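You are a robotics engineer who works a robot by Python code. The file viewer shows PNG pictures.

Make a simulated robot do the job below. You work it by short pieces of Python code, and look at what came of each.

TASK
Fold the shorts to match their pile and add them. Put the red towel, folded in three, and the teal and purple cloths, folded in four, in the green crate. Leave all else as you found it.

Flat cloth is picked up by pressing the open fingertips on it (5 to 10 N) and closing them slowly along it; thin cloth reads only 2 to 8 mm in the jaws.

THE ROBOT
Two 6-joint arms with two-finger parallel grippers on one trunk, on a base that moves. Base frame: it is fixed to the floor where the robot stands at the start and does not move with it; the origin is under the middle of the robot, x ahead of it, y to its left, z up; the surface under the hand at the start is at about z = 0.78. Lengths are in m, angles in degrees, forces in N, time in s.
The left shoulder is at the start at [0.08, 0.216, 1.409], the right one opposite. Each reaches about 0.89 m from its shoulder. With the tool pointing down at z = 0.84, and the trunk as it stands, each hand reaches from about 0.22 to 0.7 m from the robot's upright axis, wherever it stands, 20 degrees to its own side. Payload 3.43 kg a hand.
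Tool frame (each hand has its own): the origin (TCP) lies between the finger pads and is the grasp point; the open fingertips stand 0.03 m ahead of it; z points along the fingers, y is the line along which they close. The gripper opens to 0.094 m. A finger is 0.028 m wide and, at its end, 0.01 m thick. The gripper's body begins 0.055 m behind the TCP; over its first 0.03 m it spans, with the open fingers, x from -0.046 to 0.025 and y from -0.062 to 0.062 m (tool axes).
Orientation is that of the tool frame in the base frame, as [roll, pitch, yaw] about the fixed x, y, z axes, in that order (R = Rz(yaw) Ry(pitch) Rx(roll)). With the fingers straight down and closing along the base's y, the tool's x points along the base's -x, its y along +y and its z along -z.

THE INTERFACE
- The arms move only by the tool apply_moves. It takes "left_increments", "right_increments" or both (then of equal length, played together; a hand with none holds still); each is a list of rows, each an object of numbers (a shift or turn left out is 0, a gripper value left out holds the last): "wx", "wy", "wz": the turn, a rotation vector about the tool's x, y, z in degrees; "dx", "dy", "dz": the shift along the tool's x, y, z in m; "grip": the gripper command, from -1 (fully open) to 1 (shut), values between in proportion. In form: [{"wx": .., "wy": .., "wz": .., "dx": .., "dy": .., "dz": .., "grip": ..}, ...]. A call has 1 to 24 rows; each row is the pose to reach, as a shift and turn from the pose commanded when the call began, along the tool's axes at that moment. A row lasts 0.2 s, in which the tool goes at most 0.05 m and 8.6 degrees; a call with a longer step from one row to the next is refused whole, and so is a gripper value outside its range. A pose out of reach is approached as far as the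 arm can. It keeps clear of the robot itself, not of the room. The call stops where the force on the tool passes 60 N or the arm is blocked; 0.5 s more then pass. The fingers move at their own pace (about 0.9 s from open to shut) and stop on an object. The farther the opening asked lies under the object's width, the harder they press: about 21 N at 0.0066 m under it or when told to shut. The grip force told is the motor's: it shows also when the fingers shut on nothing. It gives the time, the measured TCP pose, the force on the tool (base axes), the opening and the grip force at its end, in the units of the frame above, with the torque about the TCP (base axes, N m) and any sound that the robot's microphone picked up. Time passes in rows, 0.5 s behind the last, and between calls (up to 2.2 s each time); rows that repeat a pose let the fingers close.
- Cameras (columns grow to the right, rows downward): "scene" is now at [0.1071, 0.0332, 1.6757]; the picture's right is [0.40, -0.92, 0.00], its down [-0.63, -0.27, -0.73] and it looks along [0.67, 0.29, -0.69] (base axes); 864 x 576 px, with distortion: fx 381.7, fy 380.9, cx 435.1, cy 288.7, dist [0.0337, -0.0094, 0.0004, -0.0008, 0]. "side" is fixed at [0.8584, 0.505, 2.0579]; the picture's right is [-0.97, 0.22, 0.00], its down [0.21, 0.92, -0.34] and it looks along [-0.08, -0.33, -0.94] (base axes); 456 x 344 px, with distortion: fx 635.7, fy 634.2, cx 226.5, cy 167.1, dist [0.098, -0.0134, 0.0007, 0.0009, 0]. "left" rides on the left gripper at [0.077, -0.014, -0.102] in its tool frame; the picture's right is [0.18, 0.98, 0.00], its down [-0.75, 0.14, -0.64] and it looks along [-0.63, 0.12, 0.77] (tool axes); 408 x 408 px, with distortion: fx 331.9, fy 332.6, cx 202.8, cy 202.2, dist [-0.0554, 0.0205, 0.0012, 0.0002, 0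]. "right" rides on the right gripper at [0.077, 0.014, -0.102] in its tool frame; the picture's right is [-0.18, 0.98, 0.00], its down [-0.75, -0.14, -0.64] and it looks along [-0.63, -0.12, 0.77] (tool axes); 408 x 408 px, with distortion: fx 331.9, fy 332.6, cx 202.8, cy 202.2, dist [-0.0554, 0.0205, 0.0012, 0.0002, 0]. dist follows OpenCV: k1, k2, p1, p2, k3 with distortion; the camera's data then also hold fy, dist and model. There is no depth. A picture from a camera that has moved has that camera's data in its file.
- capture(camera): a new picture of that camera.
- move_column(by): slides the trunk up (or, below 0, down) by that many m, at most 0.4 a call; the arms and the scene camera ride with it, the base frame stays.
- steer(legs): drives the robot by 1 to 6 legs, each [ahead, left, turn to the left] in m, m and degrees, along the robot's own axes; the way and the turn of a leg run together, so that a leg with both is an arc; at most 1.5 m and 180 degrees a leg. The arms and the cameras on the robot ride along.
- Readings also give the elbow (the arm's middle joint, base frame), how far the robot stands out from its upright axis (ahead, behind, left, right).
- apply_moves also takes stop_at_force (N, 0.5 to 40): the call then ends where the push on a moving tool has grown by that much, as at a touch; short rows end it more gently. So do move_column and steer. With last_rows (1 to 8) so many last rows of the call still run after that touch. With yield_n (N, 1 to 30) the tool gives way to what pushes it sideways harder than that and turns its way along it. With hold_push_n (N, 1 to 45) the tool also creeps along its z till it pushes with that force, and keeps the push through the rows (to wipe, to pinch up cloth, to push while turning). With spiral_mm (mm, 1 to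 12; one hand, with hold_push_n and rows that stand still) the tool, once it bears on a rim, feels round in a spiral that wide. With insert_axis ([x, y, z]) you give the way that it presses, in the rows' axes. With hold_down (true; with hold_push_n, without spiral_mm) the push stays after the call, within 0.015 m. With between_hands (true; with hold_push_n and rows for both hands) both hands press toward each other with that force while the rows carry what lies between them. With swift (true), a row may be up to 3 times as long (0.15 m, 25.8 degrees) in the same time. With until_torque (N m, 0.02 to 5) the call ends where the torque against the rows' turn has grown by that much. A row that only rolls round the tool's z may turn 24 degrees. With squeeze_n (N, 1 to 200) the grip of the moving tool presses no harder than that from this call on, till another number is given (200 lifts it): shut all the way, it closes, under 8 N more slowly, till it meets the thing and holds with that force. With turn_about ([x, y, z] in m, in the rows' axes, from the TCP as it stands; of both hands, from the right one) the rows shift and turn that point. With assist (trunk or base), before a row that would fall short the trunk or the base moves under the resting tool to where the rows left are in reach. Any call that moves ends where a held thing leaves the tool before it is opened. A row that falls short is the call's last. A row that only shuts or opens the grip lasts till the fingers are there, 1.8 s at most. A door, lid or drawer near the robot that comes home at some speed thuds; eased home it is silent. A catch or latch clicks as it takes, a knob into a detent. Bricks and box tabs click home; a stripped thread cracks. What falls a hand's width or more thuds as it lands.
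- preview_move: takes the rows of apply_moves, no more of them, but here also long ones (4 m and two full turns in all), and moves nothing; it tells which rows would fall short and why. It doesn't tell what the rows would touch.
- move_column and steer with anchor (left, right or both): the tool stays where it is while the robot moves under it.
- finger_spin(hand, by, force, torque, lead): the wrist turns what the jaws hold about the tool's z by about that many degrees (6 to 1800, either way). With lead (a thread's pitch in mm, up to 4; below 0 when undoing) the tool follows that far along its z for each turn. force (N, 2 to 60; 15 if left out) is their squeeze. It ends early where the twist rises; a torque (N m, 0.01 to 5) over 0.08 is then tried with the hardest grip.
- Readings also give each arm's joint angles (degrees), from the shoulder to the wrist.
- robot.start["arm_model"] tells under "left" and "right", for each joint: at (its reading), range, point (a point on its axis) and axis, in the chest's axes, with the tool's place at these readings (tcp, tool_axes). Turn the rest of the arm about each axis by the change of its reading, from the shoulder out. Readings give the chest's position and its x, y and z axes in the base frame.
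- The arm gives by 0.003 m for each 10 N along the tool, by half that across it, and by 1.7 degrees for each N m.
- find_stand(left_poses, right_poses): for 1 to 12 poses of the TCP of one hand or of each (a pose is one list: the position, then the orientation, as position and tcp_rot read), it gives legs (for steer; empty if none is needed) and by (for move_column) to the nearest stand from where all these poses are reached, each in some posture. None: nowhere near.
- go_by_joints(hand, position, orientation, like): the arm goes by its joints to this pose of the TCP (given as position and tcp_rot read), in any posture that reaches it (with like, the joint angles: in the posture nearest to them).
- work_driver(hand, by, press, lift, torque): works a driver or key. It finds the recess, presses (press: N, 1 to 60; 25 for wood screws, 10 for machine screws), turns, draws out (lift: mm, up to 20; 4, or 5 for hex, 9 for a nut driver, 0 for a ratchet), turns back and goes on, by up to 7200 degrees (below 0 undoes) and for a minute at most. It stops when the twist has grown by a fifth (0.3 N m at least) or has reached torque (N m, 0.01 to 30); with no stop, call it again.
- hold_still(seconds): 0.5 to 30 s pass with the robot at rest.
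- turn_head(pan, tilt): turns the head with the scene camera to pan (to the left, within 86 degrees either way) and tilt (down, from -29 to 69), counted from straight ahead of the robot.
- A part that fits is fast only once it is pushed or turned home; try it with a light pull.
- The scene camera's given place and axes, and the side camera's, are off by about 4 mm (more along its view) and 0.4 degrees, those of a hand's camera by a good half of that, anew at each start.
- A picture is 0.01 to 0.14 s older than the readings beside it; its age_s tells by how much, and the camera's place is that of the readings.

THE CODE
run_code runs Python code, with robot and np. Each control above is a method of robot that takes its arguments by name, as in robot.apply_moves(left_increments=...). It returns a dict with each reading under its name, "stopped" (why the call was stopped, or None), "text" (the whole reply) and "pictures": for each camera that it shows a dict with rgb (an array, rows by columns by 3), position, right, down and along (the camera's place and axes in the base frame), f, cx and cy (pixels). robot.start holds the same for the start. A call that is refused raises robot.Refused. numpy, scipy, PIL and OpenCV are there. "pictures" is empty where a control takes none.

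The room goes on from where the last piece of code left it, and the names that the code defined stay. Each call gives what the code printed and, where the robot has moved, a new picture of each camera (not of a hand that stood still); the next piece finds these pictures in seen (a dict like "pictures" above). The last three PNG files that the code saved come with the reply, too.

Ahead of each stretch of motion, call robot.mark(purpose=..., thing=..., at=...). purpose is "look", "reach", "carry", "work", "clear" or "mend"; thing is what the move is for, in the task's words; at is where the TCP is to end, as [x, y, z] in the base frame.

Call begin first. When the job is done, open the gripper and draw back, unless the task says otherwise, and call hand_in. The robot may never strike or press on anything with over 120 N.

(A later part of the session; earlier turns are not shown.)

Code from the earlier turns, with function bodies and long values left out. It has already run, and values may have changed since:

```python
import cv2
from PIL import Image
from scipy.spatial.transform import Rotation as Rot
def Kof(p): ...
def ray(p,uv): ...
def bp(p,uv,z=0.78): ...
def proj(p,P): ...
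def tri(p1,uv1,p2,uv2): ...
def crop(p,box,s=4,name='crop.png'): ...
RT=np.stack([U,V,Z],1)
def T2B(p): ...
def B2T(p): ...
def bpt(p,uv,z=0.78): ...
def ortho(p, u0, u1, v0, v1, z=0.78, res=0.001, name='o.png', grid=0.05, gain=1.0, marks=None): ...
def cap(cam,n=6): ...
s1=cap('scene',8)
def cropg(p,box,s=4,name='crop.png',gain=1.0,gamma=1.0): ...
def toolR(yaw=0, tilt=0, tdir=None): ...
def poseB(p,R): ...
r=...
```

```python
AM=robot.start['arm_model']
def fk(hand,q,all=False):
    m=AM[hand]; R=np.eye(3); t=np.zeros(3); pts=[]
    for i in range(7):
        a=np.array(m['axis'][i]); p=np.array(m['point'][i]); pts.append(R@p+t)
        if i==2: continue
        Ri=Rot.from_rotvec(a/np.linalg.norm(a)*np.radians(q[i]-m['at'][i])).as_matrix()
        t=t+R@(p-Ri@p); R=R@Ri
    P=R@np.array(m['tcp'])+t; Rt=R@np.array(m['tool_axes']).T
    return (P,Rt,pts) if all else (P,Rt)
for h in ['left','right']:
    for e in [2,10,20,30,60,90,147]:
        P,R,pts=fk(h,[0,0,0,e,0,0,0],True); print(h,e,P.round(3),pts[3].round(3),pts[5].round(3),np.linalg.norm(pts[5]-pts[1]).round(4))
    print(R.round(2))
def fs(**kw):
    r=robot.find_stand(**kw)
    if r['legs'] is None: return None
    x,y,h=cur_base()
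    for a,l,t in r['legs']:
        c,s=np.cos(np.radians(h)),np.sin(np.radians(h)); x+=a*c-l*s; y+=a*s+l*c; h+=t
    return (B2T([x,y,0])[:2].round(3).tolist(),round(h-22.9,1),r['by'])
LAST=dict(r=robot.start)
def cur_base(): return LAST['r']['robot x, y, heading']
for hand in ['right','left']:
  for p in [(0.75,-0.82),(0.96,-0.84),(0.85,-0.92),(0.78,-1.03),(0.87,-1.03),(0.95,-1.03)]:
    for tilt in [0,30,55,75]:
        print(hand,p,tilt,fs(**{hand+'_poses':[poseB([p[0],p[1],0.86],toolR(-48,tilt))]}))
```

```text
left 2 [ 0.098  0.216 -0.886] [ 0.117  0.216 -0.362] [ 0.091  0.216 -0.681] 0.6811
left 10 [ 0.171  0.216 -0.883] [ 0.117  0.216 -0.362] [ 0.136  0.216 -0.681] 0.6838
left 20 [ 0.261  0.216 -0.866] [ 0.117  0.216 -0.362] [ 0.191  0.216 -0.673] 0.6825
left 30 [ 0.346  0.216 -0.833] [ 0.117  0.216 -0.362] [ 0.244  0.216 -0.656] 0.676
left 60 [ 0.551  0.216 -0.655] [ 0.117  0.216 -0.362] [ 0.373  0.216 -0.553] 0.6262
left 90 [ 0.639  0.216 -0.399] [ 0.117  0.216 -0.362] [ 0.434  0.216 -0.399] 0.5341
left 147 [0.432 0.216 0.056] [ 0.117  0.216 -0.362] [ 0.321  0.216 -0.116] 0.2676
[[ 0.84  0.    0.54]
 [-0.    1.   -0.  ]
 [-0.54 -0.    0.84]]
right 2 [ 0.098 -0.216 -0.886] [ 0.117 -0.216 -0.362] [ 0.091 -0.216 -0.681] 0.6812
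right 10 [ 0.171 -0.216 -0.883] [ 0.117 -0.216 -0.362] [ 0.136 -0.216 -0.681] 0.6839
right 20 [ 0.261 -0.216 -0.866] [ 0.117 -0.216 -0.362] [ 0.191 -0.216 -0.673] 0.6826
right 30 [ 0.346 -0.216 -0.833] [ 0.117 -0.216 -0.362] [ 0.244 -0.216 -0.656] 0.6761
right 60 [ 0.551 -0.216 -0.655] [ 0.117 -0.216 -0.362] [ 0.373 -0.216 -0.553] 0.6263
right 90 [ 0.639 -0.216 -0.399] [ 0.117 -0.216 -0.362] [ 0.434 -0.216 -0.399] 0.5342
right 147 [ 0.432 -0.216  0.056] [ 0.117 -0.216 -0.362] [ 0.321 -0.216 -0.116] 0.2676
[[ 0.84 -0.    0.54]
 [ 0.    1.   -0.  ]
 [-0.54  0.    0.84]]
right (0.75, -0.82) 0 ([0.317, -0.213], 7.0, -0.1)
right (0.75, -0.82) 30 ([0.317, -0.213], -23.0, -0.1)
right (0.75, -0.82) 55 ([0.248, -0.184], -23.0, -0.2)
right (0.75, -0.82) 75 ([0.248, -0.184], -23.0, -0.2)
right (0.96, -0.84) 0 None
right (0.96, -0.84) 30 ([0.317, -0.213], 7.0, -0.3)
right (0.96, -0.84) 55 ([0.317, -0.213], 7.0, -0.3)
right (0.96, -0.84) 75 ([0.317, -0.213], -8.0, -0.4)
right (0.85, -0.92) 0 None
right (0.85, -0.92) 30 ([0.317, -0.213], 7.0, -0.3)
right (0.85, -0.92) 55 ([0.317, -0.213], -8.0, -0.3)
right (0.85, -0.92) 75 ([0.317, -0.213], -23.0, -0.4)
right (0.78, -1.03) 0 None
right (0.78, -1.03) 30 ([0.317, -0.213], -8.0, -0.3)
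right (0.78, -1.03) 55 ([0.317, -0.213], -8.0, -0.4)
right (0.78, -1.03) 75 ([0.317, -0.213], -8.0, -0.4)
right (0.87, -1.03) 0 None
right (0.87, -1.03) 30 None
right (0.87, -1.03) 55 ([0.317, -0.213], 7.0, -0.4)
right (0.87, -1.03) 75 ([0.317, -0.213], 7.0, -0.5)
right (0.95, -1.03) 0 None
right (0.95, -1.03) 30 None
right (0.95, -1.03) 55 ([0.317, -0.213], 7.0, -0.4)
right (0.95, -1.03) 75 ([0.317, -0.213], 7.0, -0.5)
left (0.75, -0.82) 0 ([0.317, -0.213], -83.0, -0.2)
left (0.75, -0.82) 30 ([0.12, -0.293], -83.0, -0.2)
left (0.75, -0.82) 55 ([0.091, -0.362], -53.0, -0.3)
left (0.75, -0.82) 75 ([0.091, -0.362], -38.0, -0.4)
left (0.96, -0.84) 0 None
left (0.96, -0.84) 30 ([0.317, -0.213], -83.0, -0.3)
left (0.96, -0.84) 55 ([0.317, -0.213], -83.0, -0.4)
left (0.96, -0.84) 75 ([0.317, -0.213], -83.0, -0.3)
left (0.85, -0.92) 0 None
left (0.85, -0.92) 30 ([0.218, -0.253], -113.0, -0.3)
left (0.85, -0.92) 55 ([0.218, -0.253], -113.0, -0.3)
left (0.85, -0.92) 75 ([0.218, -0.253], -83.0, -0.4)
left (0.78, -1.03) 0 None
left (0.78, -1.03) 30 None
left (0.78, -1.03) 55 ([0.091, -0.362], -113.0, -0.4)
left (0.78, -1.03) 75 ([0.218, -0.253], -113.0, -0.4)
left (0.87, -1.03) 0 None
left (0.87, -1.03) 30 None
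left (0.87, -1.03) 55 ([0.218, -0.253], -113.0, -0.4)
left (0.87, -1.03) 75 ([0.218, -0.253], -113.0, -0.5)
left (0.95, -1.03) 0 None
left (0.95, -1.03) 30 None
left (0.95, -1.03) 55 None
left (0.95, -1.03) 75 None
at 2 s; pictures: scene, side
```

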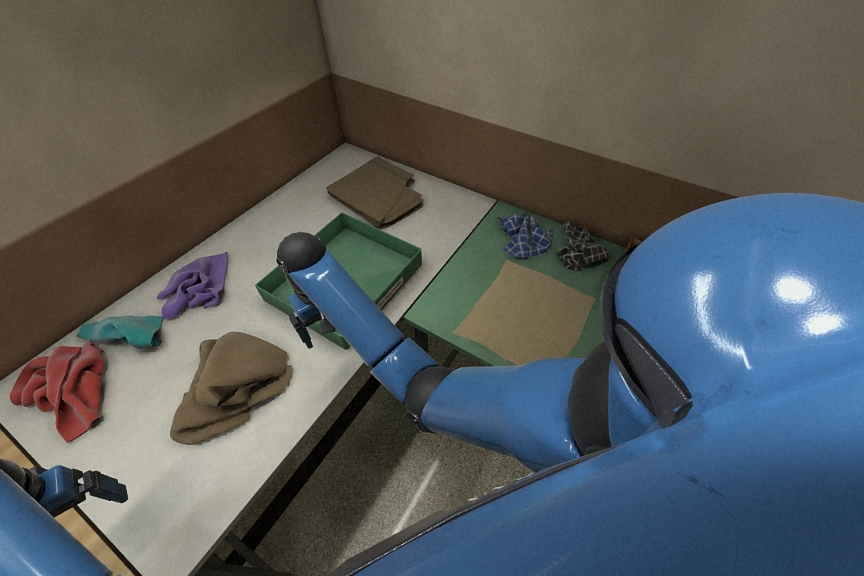

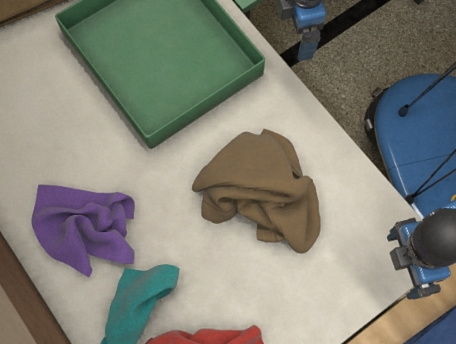

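```python
from scipy.spatial.transform import Slerp
def Rz(a): a=np.radians(a); c,s=np.cos(a),np.sin(a); return np.array([[c,-s,0],[s,c,0],[0,0,1.]])
def Ry(a): a=np.radians(a); c,s=np.cos(a),np.sin(a); return np.array([[c,0,s],[0,1,0],[-s,0,c]])
def Rx(a): a=np.radians(a); c,s=np.cos(a),np.sin(a); return np.array([[1,0,0],[0,c,-s],[0,s,c]])
R0=np.diag([-1,1,-1.])
UA=np.array([0.0374,-0.362]); FA=np.array([-0.0372,-0.318]); L1=np.linalg.norm(UA); L2=np.linalg.norm(FA)
A1=np.degrees(np.arctan2(UA[0],-UA[1])); A2=np.degrees(np.arctan2(FA[0],-FA[1]))
def ik(hand,p,R,stand=None,flip=False):
    # p,R in table frame; stand=(u,v,heading,chest z). returns joints, margin(deg; <0 infeasible), elbow
    if stand is None: stand=cur_stand()
    Rb=Rz(stand[2]); o=np.array([stand[0],stand[1],stand[3]])
    pc=Rb.T@(np.array(p,float)-o); Rc=Rb.T@R; sg=1 if hand=='left' else -1
    S=np.array([0.0796,sg*0.2156,0]); W=pc-0.205*Rc[:,2]-S
    yaw=np.degrees(np.arctan2(W[1],W[0])); rr=np.hypot(W[0],W[1]); d=np.linalg.norm(W)
    over=d-(L1+L2-0.0005); d=min(d,L1+L2-0.0005)
    bend=np.degrees(np.arccos(np.clip((d*d-L1*L1-L2*L2)/(2*L1*L2),-1,1)))
    al=np.degrees(np.arctan2(L2*np.sin(np.radians(bend)),L1+L2*np.cos(np.radians(bend))))
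    q1=np.degrees(np.arctan2(rr,-W[2]))-al-A1; q3=bend+A1-A2
    M=(Rz(yaw)@Ry(-(q1+q3))).T@Rc@R0.T
    b=np.degrees(np.arccos(np.clip(M[2,2],-1,1))); a=np.degrees(np.arctan2(M[1,2],M[0,2])); c=np.degrees(np.arctan2(M[2,1],-M[2,0]))
    if flip: a=(a+360)%360-180; c=(c+360)%360-180; b=-b
    q=np.array([sg*yaw,q1,0,q3,sg*a,-b,sg*c])
    rg=np.array(AM[hand]['range']); mg=np.minimum(q-rg[:,0],rg[:,1]-q); mg[2]=99
    m=mg.min() if over<0 else -1000*over
    el=Rb@(S+Rz(yaw)@Ry(-q1)@np.array([UA[0],0,UA[1]]))+o
    return q,m,el
def upd(r):
    if 'left_position' in r: LAST['r']=r
    return r
def cur_stand():
    r=LAST['r']; c=B2T(r['chest position']); ax=np.array(r['chest axes'][0])
    return (c[0],c[1],np.degrees(np.arctan2(ax[1],ax[0]))-22.9,c[2])
def pose(hand):
    r=LAST['r']; return B2T(r[hand+'_position']), RT.T@Rot.from_euler('xyz',r[hand+'_tcp_rot'],degrees=True).as_matrix()
def status(r=None):
    r=r or LAST['r']
    for h in ['left','right']:
        p,R=pose(h); print(h,p.round(4),'z-axis',R[:,2].round(2),'y',R[:,1].round(2),'open',r[h+'_opening'],'gf',r[h+'_grip_force'],'F',B2T(r[h+'_contact_force']).round(1),'q',r[h+'_joint angles'])
    print('stand',np.round(cur_stand(),3),'t',r['t'],'stopped',r['stopped'])
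    extra=[l for l in r['text'].split('\n') if l.split(':')[0] not in robot.start]
    if extra: print('EXTRA',extra)
def gval(w): return float(np.clip(1-2*w/0.094,-1,1))
GR={'left':-1.0,'right':-1.0}
def mkrows(hand,traj,base=None):
    p0,Rr=base or pose(hand); rows=[]
    for p,R,g in traj:
        d=Rr.T@(np.array(p)-p0); w=Rot.from_matrix(Rr.T@R).as_rotvec(degrees=True)
        row=dict(dx=float(d[0]),dy=float(d[1]),dz=float(d[2]),wx=float(w[0]),wy=float(w[1]),wz=float(w[2]))
        if g is not None: row['grip']=float(g)
        rows.append(row)
    return rows
def rang(Ra,Rb): return np.degrees(Rot.from_matrix(Ra.T@Rb).magnitude())
def plan(keys,step=0.04,astep=7.5,smooth=True,ease=True):
    # keys: {hand:[(p,R,g),...]} equal length lists; the start is the present pose. -> {hand: rows}
    hs=list(keys); K={}
    for h in hs:
        p,R=pose(h); L=[(p,R,None)]
        for k in keys[h]:
            k=list(k)+[None]*(3-len(k))
            L.append((L[-1][0] if k[0] is None else np.array(k[0],float), L[-1][1] if k[1] is None else k[1], k[2]))
        K[h]=L
    n=len(K[hs[0]]); 
    seg=[max(0.3,max(max(np.linalg.norm(K[h][i+1][0]-K[h][i][0])/step,rang(K[h][i][1],K[h][i+1][1])/astep) for h in hs)) for i in range(n-1)]
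    ts=np.r_[0,np.cumsum(seg)]
    from scipy.interpolate import PchipInterpolator,interp1d
    N=max(1,int(np.ceil(ts[-1]-1e-6)))
    while True:
        if ease and N>=3:
            w=np.ones(N); w[0]=0.55; w[-1]=0.45
        else: w=np.ones(N)
        tt=np.cumsum(w)/w.sum()*ts[-1]; tt[-1]=ts[-1]; out={}; ok=True
        for h in hs:
            P=np.array([k[0] for k in K[h]])
            f=PchipInterpolator(ts,P) if (smooth and n>2) else interp1d(ts,P,axis=0)
            sl=Slerp(ts,Rot.from_matrix(np.array([k[1] for k in K[h]])))
            tr=[]; pp,Rp=K[h][0][:2]
            for t in tt:
                i=min(n-1,int(np.searchsorted(ts,t-1e-9))); g=None
                for j in range(1,i+1):
                    if K[h][j][2] is not None: g=K[h][j][2]
                p=f(t); R=sl(t).as_matrix()
                if np.linalg.norm(p-pp)>min(0.049,step*1.25) or rang(Rp,R)>8.4: ok=False
                tr.append((p,R,g)); pp,Rp=p,R
            out[h]=tr
        if ok: return out
        N+=1
def check(tr,stand=None,verbose=True):
    ok=True
    for h in tr:
        res=[ik(h,p,R,stand) for p,R,g in tr[h]]; ms=np.array([x[1] for x in res]); Q=np.array([x[0] for x in res])
        dq=np.abs(np.diff(Q,axis=0)).max() if len(Q)>1 else 0
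        if verbose: print(h,'rows',len(ms),'min margin %.1f at %d'%(ms.min(),ms.argmin()),'q',Q[ms.argmin()].round(0),'max dq %.0f'%dq,'elbow zmin %.2f'%min(x[2][2] for x in res))
        ok&=ms.min()>0
    return ok
def run(tr,quiet=False,**kw):
    n=len(next(iter(tr.values()))); k=int(np.ceil(n/24)); cuts=np.linspace(0,n,k+1).round().astype(int)
    for a,b in zip(cuts[:-1],cuts[1:]):
        args={h+'_increments':mkrows(h,tr[h][a:b],None if a==0 else tr[h][a-1][:2]) for h in tr}
        r=upd(robot.apply_moves(**args,**kw))
        if r['stopped']: break
    if not quiet: status(r)
    return r
def preview(tr):
    n=len(next(iter(tr.values()))); idx=np.unique(np.linspace(0,n-1,min(n,24)).round().astype(int))
    r=robot.preview_move(**{h+'_increments':mkrows(h,[tr[h][i] for i in idx]) for h in tr}); print(r['text']); return r
def go(keys,step=0.04,astep=7.5,smooth=True,force=False,quiet=False,**kw):
    tr=plan(keys,step,astep,smooth)
    if not check(tr,verbose=False) and not force:
        check(tr); raise RuntimeError('not reachable')
    return run(tr,quiet=quiet,**kw)
def mark(purpose,thing,at): robot.mark(purpose=purpose,thing=thing,at=[float(x) for x in T2B(at)])
def leg_to(u,v,h):
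    s=cur_stand(); th=h-s[2]; d=Rz(s[2]+th/2).T@np.array([u-s[0],v-s[1],0]); k=np.sinc(np.radians(th/2)/np.pi)
    return [float(d[0]/k),float(d[1]/k),float(th)]
for h in ['left','right']:
    print(ik(h,*pose(h))[0].round(1),LAST['r'][h+'_joint angles'])
    q=[10,30,0,70,40,-60,-50]; P,R=fk(h,q); print(ik(h,P,R,(0,0,0,0))[0].round(1))
status(); print(leg_to(0.12,-0.09,0))
# workspace with the tool straight down
for cz in [1.41,1.3,1.2]:
    for z in [0.81,0.9,1.0,1.1]:
        ok=[x for x in np.arange(0.1,0.9,0.01) if ik('left',[x,0.12,z],toolR(0),(0,0,0,cz))[1]>1]
        print(cz,z,(round(min(ok),2),round(max(ok),2),len(ok)) if ok else None)
```

```text
[  19.6   16.9    0.    95.5    0.  -112.3  -19.5] [19.6, 17.0, 0.0, 95.5, 0.1, -112.3, -19.5]
[ 10.   29.9   0.   70.2  40.  -60.  -50. ]
[ -12.2   27.1    0.    87.4   -0.  -114.4   12.2] [-12.2, 27.1, 0.0, 87.4, 0.0, -114.5, 12.2]
[ 10.   29.9   0.   70.1  40.  -60.  -50. ]
left [0.6065 0.1412 0.9552] z-axis [ 0. -0. -1.] y [0.39 0.92 0.  ] open 0.094 gf 0.1 F [0. 0. 0.] q [19.6, 17.0, 0.0, 95.5, 0.1, -112.3, -19.5]
right [ 0.484  -0.3229  0.9963] z-axis [-0. -0. -1.] y [ 0.39  0.92 -0.  ] open 0.094 gf 0.0 F [0. 0. 0.] q [-12.2, 27.1, 0.0, 87.4, 0.0, -114.5, 12.2]
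stand [  0.     -0.    -22.9     1.409] t 0.0 stopped None
[0.13596925946801458, -0.06483662011247167, 22.9]
1.41 0.81 (np.float64(0.1), np.float64(0.62), 53)
1.41 0.9 (np.float64(0.1), np.float64(0.68), 59)
1.41 1.0 (np.float64(0.59), np.float64(0.72), 14)
1.41 1.1 (np.float64(0.69), np.float64(0.74), 6)
1.3 0.81 (np.float64(0.1), np.float64(0.69), 60)
1.3 0.9 (np.float64(0.6), np.float64(0.72), 13)
1.3 1.0 (np.float64(0.69), np.float64(0.74), 6)
1.3 1.1 (np.float64(0.74), np.float64(0.75), 2)
1.2 0.81 (np.float64(0.61), np.float64(0.73), 13)
1.2 0.9 (np.float64(0.69), np.float64(0.74), 6)
1.2 1.0 (np.float64(0.74), np.float64(0.75), 2)
1.2 1.1 None
at 2 s; pictures: none, as the robot has not moved
```

```python
mark("reach","the shorts",[0.69,-0.2,0.996])
r=upd(robot.steer(legs=[leg_to(0.12,-0.09,0)])); status()
r=upd(robot.turn_head(pan=0,tilt=58))
s2=cap('scene',8); d2=cap('side',8); hr=cap('right',4)
cropg(s2,(310,170,560,400),5,'a.png',gain=1.5)
cropg(d2,(170,110,340,270),7,'b.png',gain=1.4)
cropg(hr,(0,0,408,300),3,'c.png',gain=1.2)
```

```text
left [0.6232 0.2783 0.9546] z-axis [ 0.  0. -1.] y [-0.  1.  0.] open 0.094 gf 0.0 F [ 1.  -0.2 -0.2] q [19.6, 17.0, 0.0, 95.4, 0.1, -112.3, -19.5]
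right [ 0.6928 -0.1966  0.9956] z-axis [ 0. -0. -1.] y [-0.  1. -0.] open 0.094 gf 0.2 F [ 2.1 -1.4 -0.4] q [-12.2, 27.1, 0.0, 87.4, 0.0, -114.5, 12.2]
stand [ 0.122 -0.09   0.217  1.409] t 4.1 stopped None
at 6 s; pictures: scene, right, left, side, a.png, b.png, c.png
```

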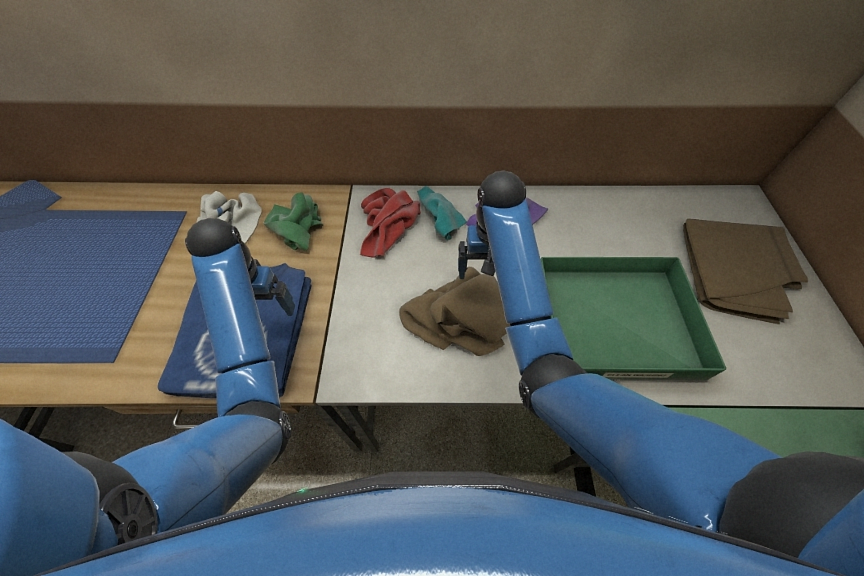

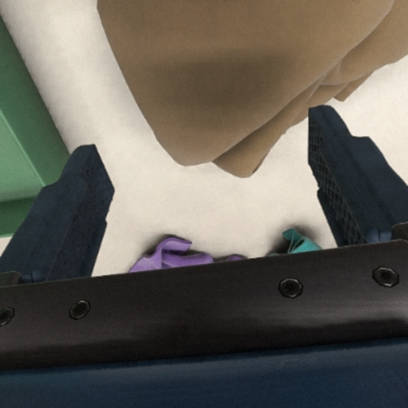

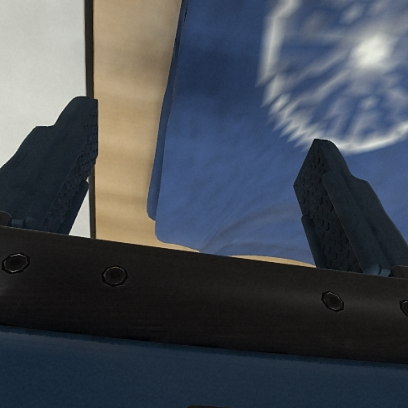

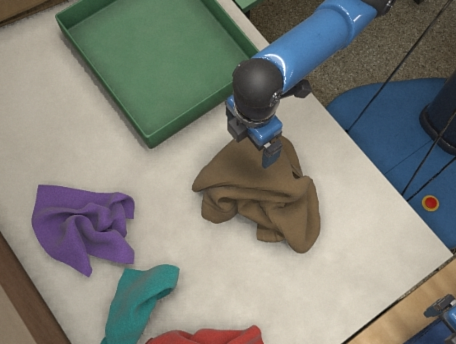

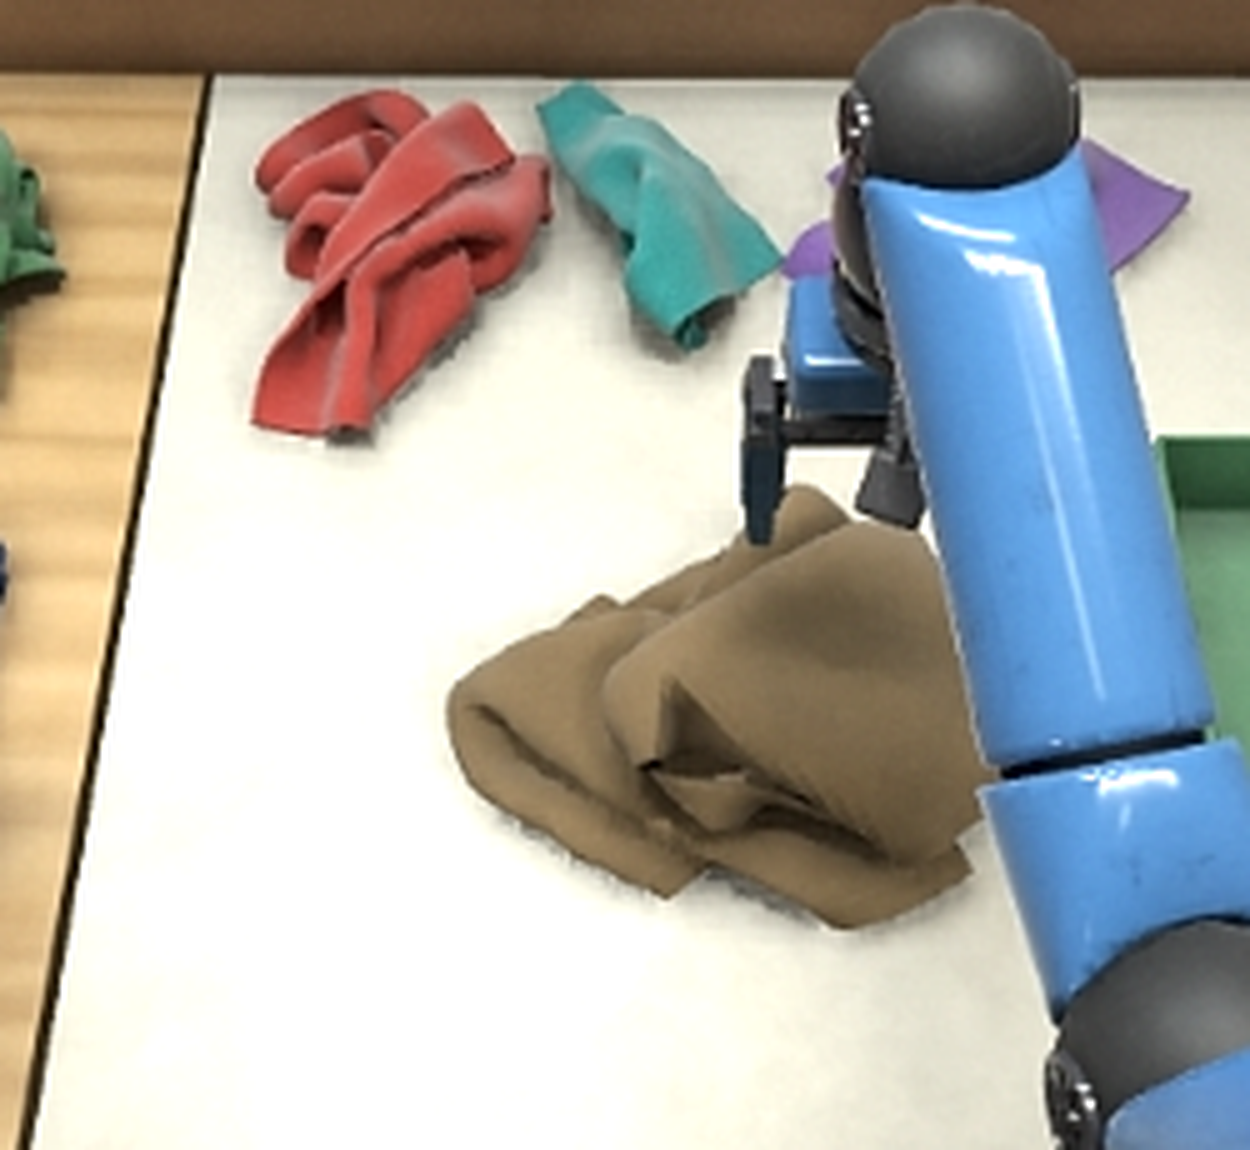

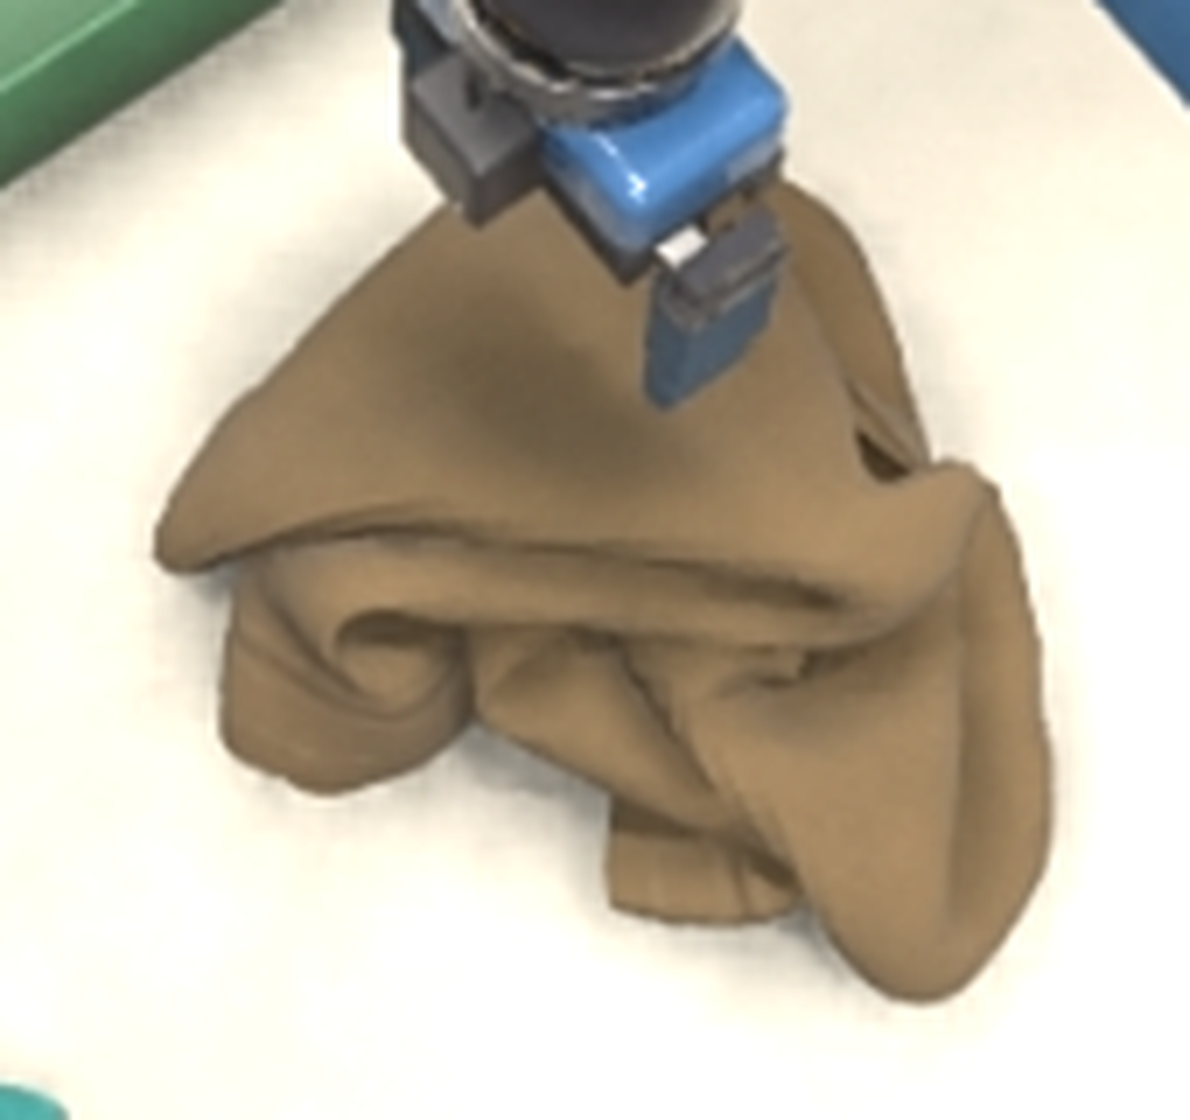

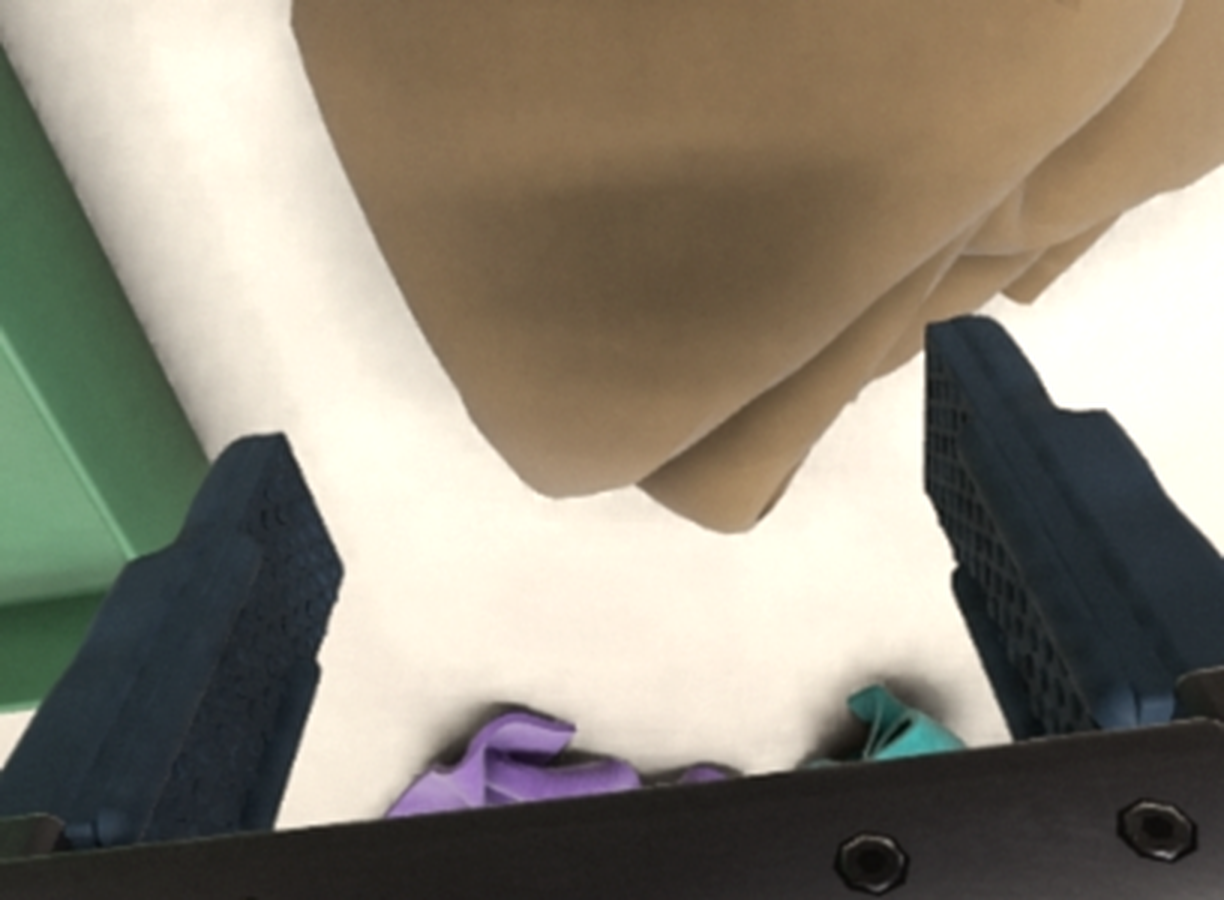

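```python
ortho(d2,0.55,0.87,-0.31,0.05,z=0.785,res=0.0003,name='a.png',grid=0.05,gain=1.3)
ortho(s2,0.55,0.87,-0.31,0.05,z=0.785,res=0.0003,name='b.png',grid=0.05,gain=1.5)
c_sd=np.array([170+610/7,110+905/7])-0.5; c_sc=np.array([310+603/5,170+596/5])-0.5; c_h=np.array([1030/3,303/3])-0.5
print(B2T(tri(d2,c_sd,s2,c_sc)[0]),B2T(tri(d2,c_sd,hr,c_h)[0]),tri(d2,c_sd,hr,c_h)[1])
for z in [0.78,0.79,0.8]: print(z,bpt(d2,c_sd,z),bpt(s2,c_sc,z),bpt(hr,c_h,z))
```

```text
[ 0.76189452 -0.0749394   0.79170343] [ 0.7627408  -0.07419921  0.79919863] 0.0025634565642641406
0.78 [ 0.76011492 -0.07835949  0.78      ] [ 0.76877629 -0.07326103  0.78      ] [ 0.7713749  -0.06626783  0.78      ]
0.79 [ 0.76189235 -0.07671982  0.79      ] [ 0.76251424 -0.0734408   0.79      ] [ 0.76645934 -0.06987853  0.79      ]
0.8 [ 0.76366979 -0.07508014  0.8       ] [ 0.7562522  -0.07362056  0.8       ] [ 0.76154377 -0.07348922  0.8       ]
at 6 s; pictures: a.png, b.png
```

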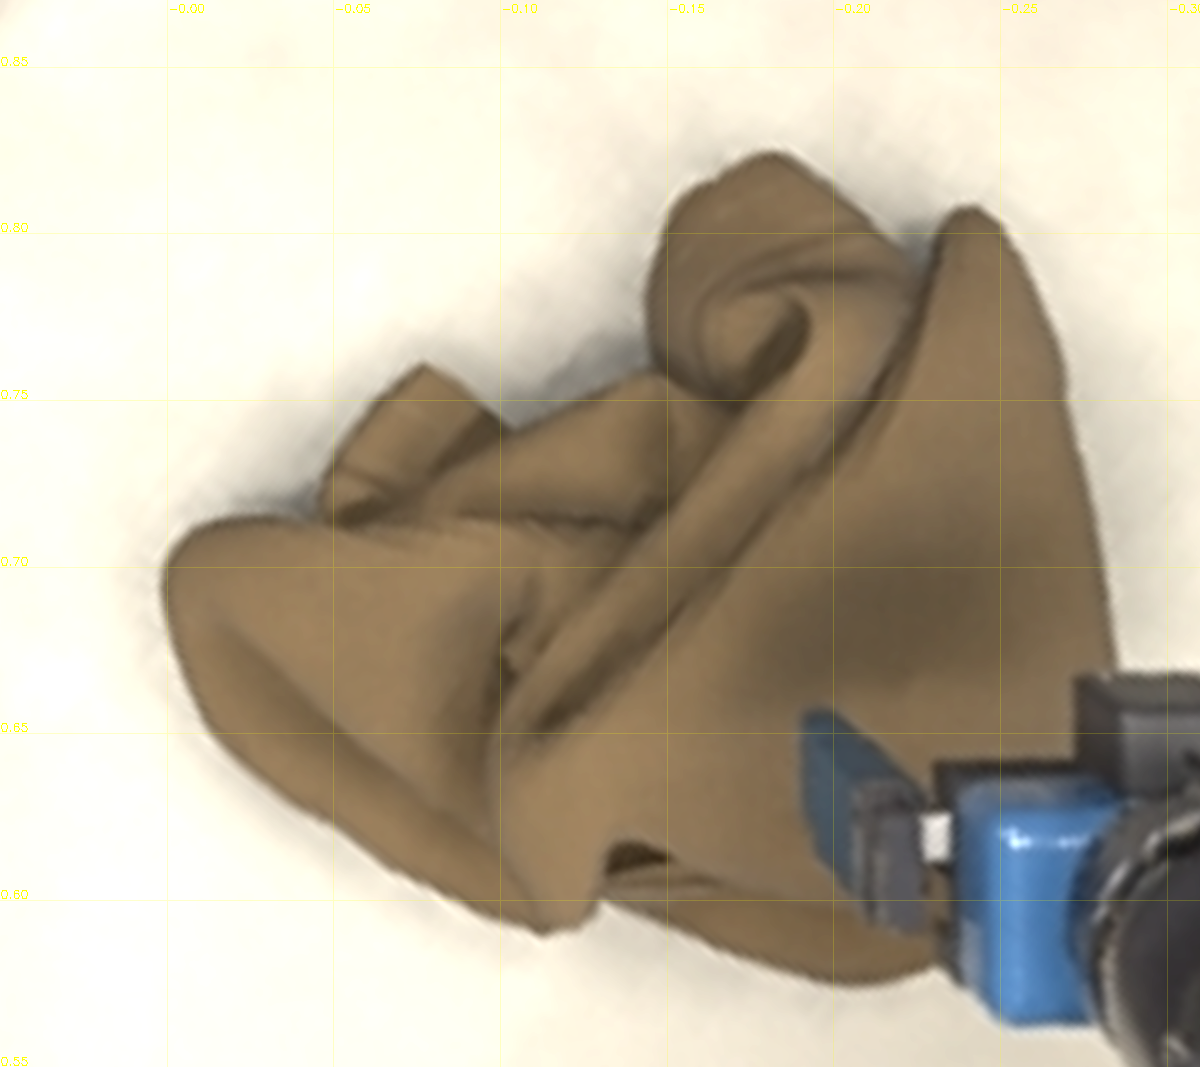

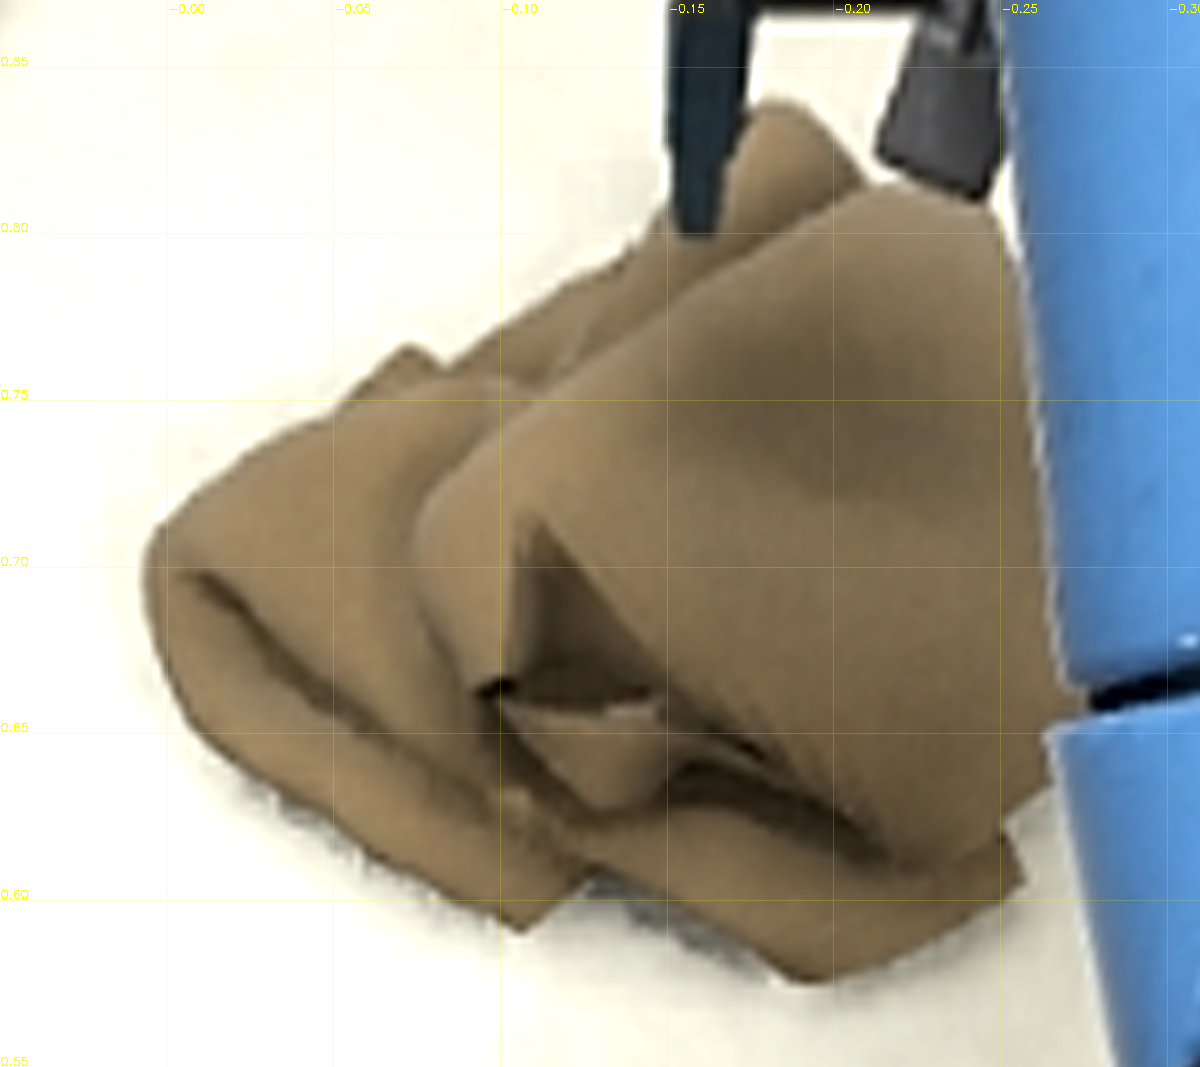

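```python
gp=np.array([0.752,-0.076,0.81])
mark("reach","waist corner of the shorts",gp+[0,0,0.09])
r=upd(robot.steer(legs=[leg_to(0.19,-0.09,0)]))
tr=plan({'left':[([0.76,0.12,0.95],toolR(-60),gval(0.06)),(gp+[0,0,0.09],toolR(-126),None)],
         'right':[([0.66,-0.33,1.0],toolR(10,20),None),([0.56,-0.38,1.02],toolR(20,40),None)]},astep=8)
print(check(tr)); preview(tr)
```

```text
left rows 17 min margin 3.0 at 0 q [  18.   17.    0.   95.    0. -112.  -22.] max dq 5 elbow zmin 1.07
right rows 17 min margin 0.6 at 0 q [ -11.   25.    0.   91.   -0. -114.   10.] max dq 6 elbow zmin 1.04
True
right hand would fall short: row 16, 17 (row 16: the arm would meet the robot's body; short by 0.011 m and 2.0 degrees; the last pose is in reach with the trunk moved by -0.05 m; with assist the robot looks for a place from which the rows are in reach)
at 7 s; pictures: scene, right, left, side
```

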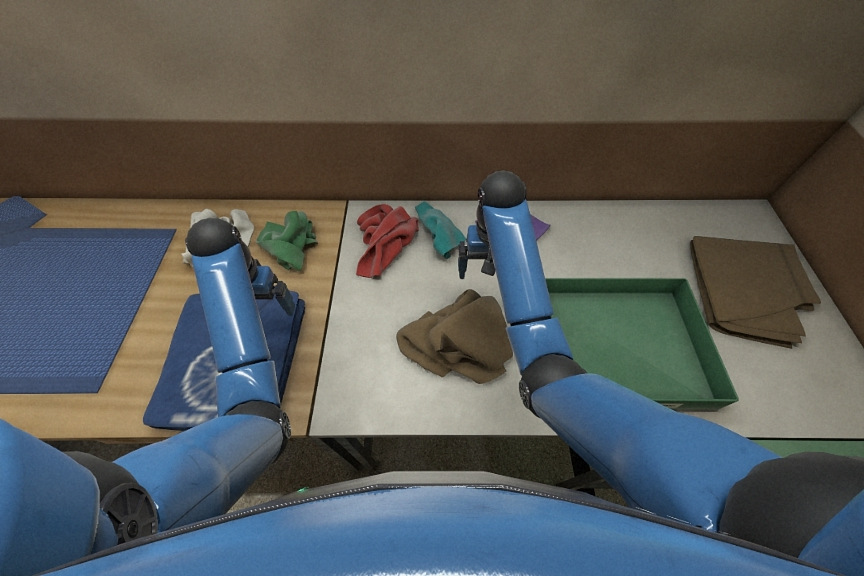

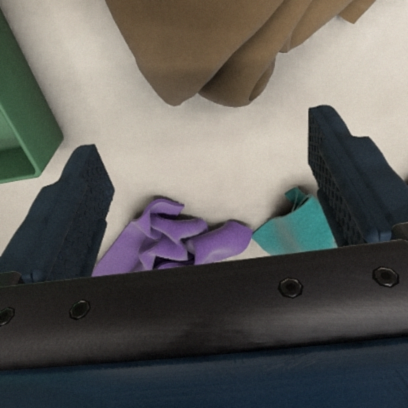

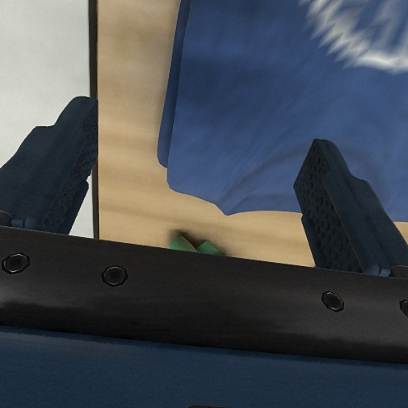

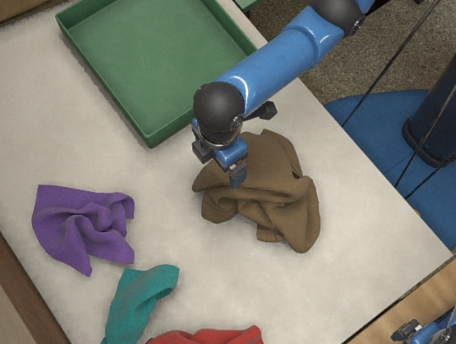

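```python
tr=plan({'left':[([0.76,0.12,0.95],toolR(-60),gval(0.06)),(gp+[0,0,0.09],toolR(-126),None)],
         'right':[([0.72,-0.31,1.01],toolR(10,18),None),([0.68,-0.38,1.03],toolR(20,35),None)]},astep=8)
print(check(tr)); pr=preview(tr)
if 'short' not in pr['text']:
    run(tr)
    hl=cap('left',4); cropg(hl,(0,0,408,300),3,'a.png',gain=1.2)
```

```text
left rows 17 min margin 3.0 at 0 q [  18.   17.    0.   95.    0. -112.  -22.] max dq 5 elbow zmin 1.07
right rows 17 min margin 0.8 at 0 q [ -11.   26.    0.   90.   -0. -114.   10.] max dq 4 elbow zmin 1.05
True
every row is in reach
left [ 0.7507 -0.0765  0.9003] z-axis [ 0.  0. -1.] y [ 0.81 -0.59 -0.  ] open 0.0599 gf 0.0 F [ 1.3  0.1 -1. ] q [-22.8, 27.9, 0.0, 68.7, -0.2, -96.6, -103.1]
right [ 0.6795 -0.38    1.0307] z-axis [ 0.54  0.2  -0.82] y [-0.34  0.94 -0.  ] open 0.094 gf 0.0 F [ 2.1 -0.6 -0.7] q [20.9, 0.3, 0.0, 124.7, 22.2, -96.4, -32.7]
stand [ 0.189 -0.091 -0.014  1.409] t 11.3 stopped None
EXTRA ["left joints allow a turn about the tool's z of: [60.0, -270.0]", "right joints allow a turn about the tool's z of: [200.0, -140.0]"]
at 11 s; pictures: scene, right, left, side, a.png
```

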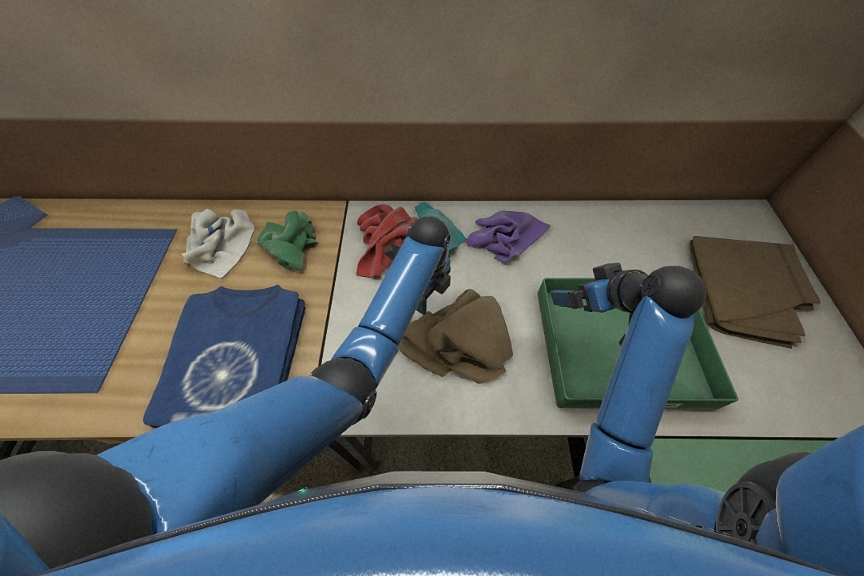

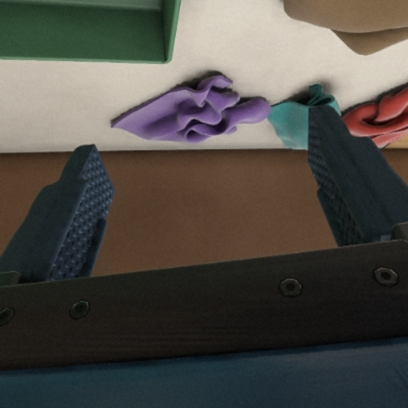

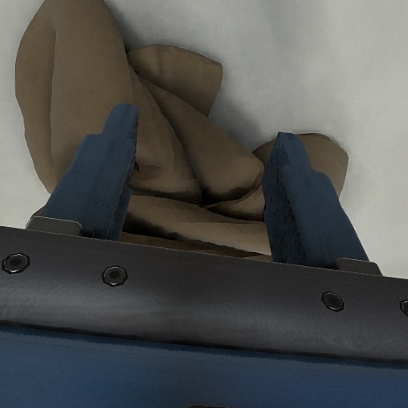

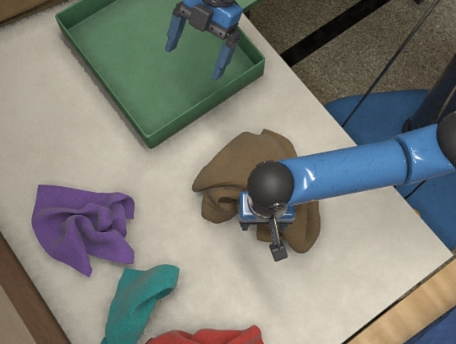

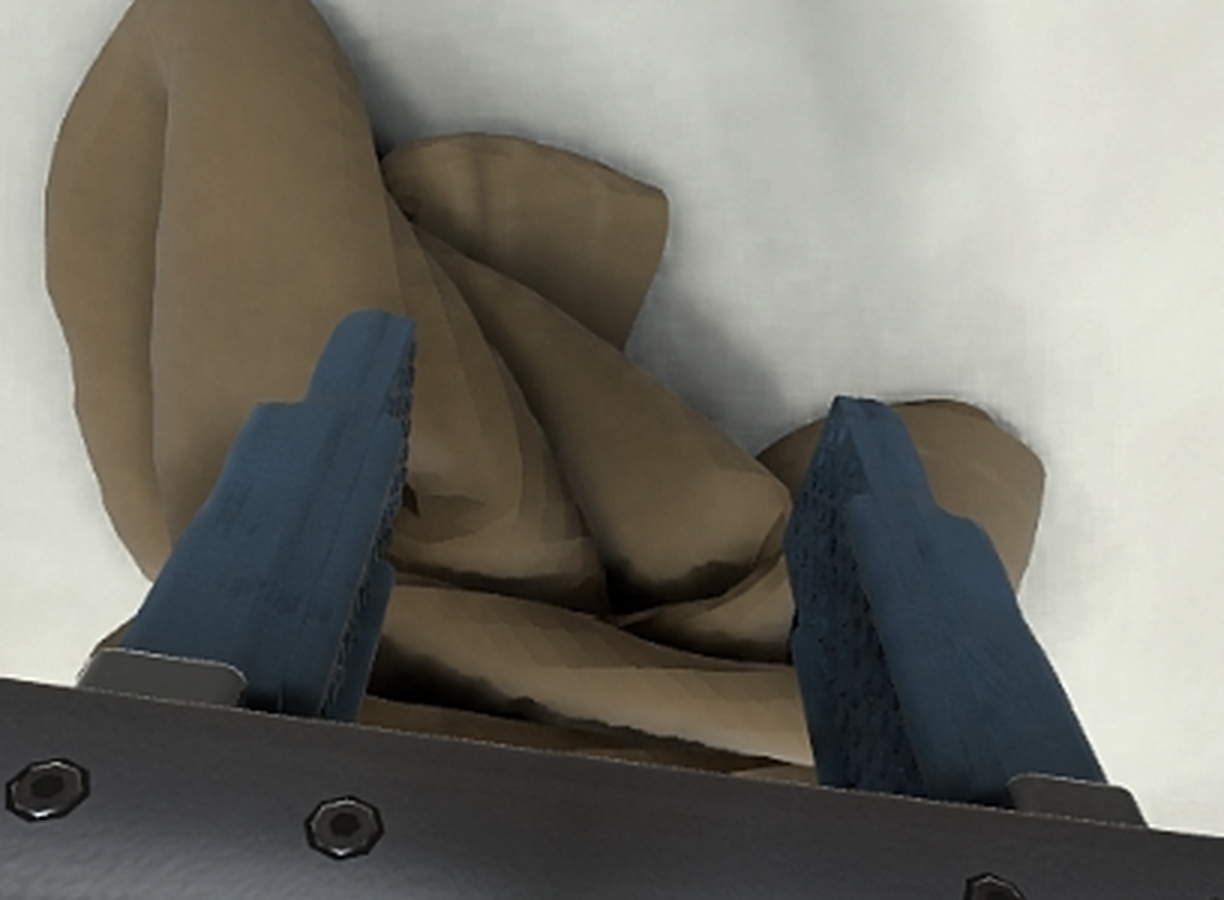

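```python
def drawf(p,cands,box=(0,0,408,300),s=3,name='a.png',gain=1.2,pts=None):
    im=np.array(cropg(p,box,s,None,gain))
    cols=[(255,0,0),(0,255,0),(0,128,255),(255,0,255)]
    for ci,(P,R,w) in enumerate(cands):
        for sg in [-1,1]:
            q=[T2B(np.array(P)+R@np.array([x,sg*(w/2+y),0.03])) for x,y in [(-.014,0),(.014,0),(.014,.01),(-.014,.01)]]
            uv=(proj(p,q)+0.5-np.array(box[:2]))*s
            cv2.polylines(im,[uv.round().astype(np.int32)],True,cols[ci%4],2)
    if pts is not None:
        for q in pts:
            uv=(proj(p,T2B(q))[0]+0.5-np.array(box[:2]))*s; cv2.circle(im,tuple(int(x) for x in uv),5,(255,255,0),1)
    Image.fromarray(im).save(name)
def px(box,s,x,y): return np.array([box[0]+x/s-0.5,box[1]+y/s-0.5])
ch=px((0,0),3,667,193)
print(B2T(tri(hl,ch,s2,c_sc)[0]),B2T(tri(hl,ch,hr,c_h)[0]),B2T(tri(hl,ch,d2,c_sd)[0]))
for q in [(667,193),(625,345),(480,135),(385,160),(480,230)]: print(q,bpt(hl,px((0,0),3,*q),0.793))
drawf(hl,[([0.7525,-0.0765,0.82],toolR(-126),0.06),([0.757,-0.073,0.82],toolR(-126),0.06)])
```

```text
[ 0.76639346 -0.0726523   0.78315065] [ 0.76658711 -0.06987474  0.78986462] [ 0.76236789 -0.07686501  0.77485899]
(667, 193) [ 0.7668924  -0.06899024  0.793     ]
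(625, 345) [ 0.74504011 -0.09581772  0.793     ]
(480, 135) [ 0.73777096 -0.04267654  0.793     ]
(385, 160) [ 0.71807446 -0.03850976  0.793     ]
(480, 230) [ 0.72835596 -0.05916587  0.793     ]
at 11 s; pictures: a.png
```

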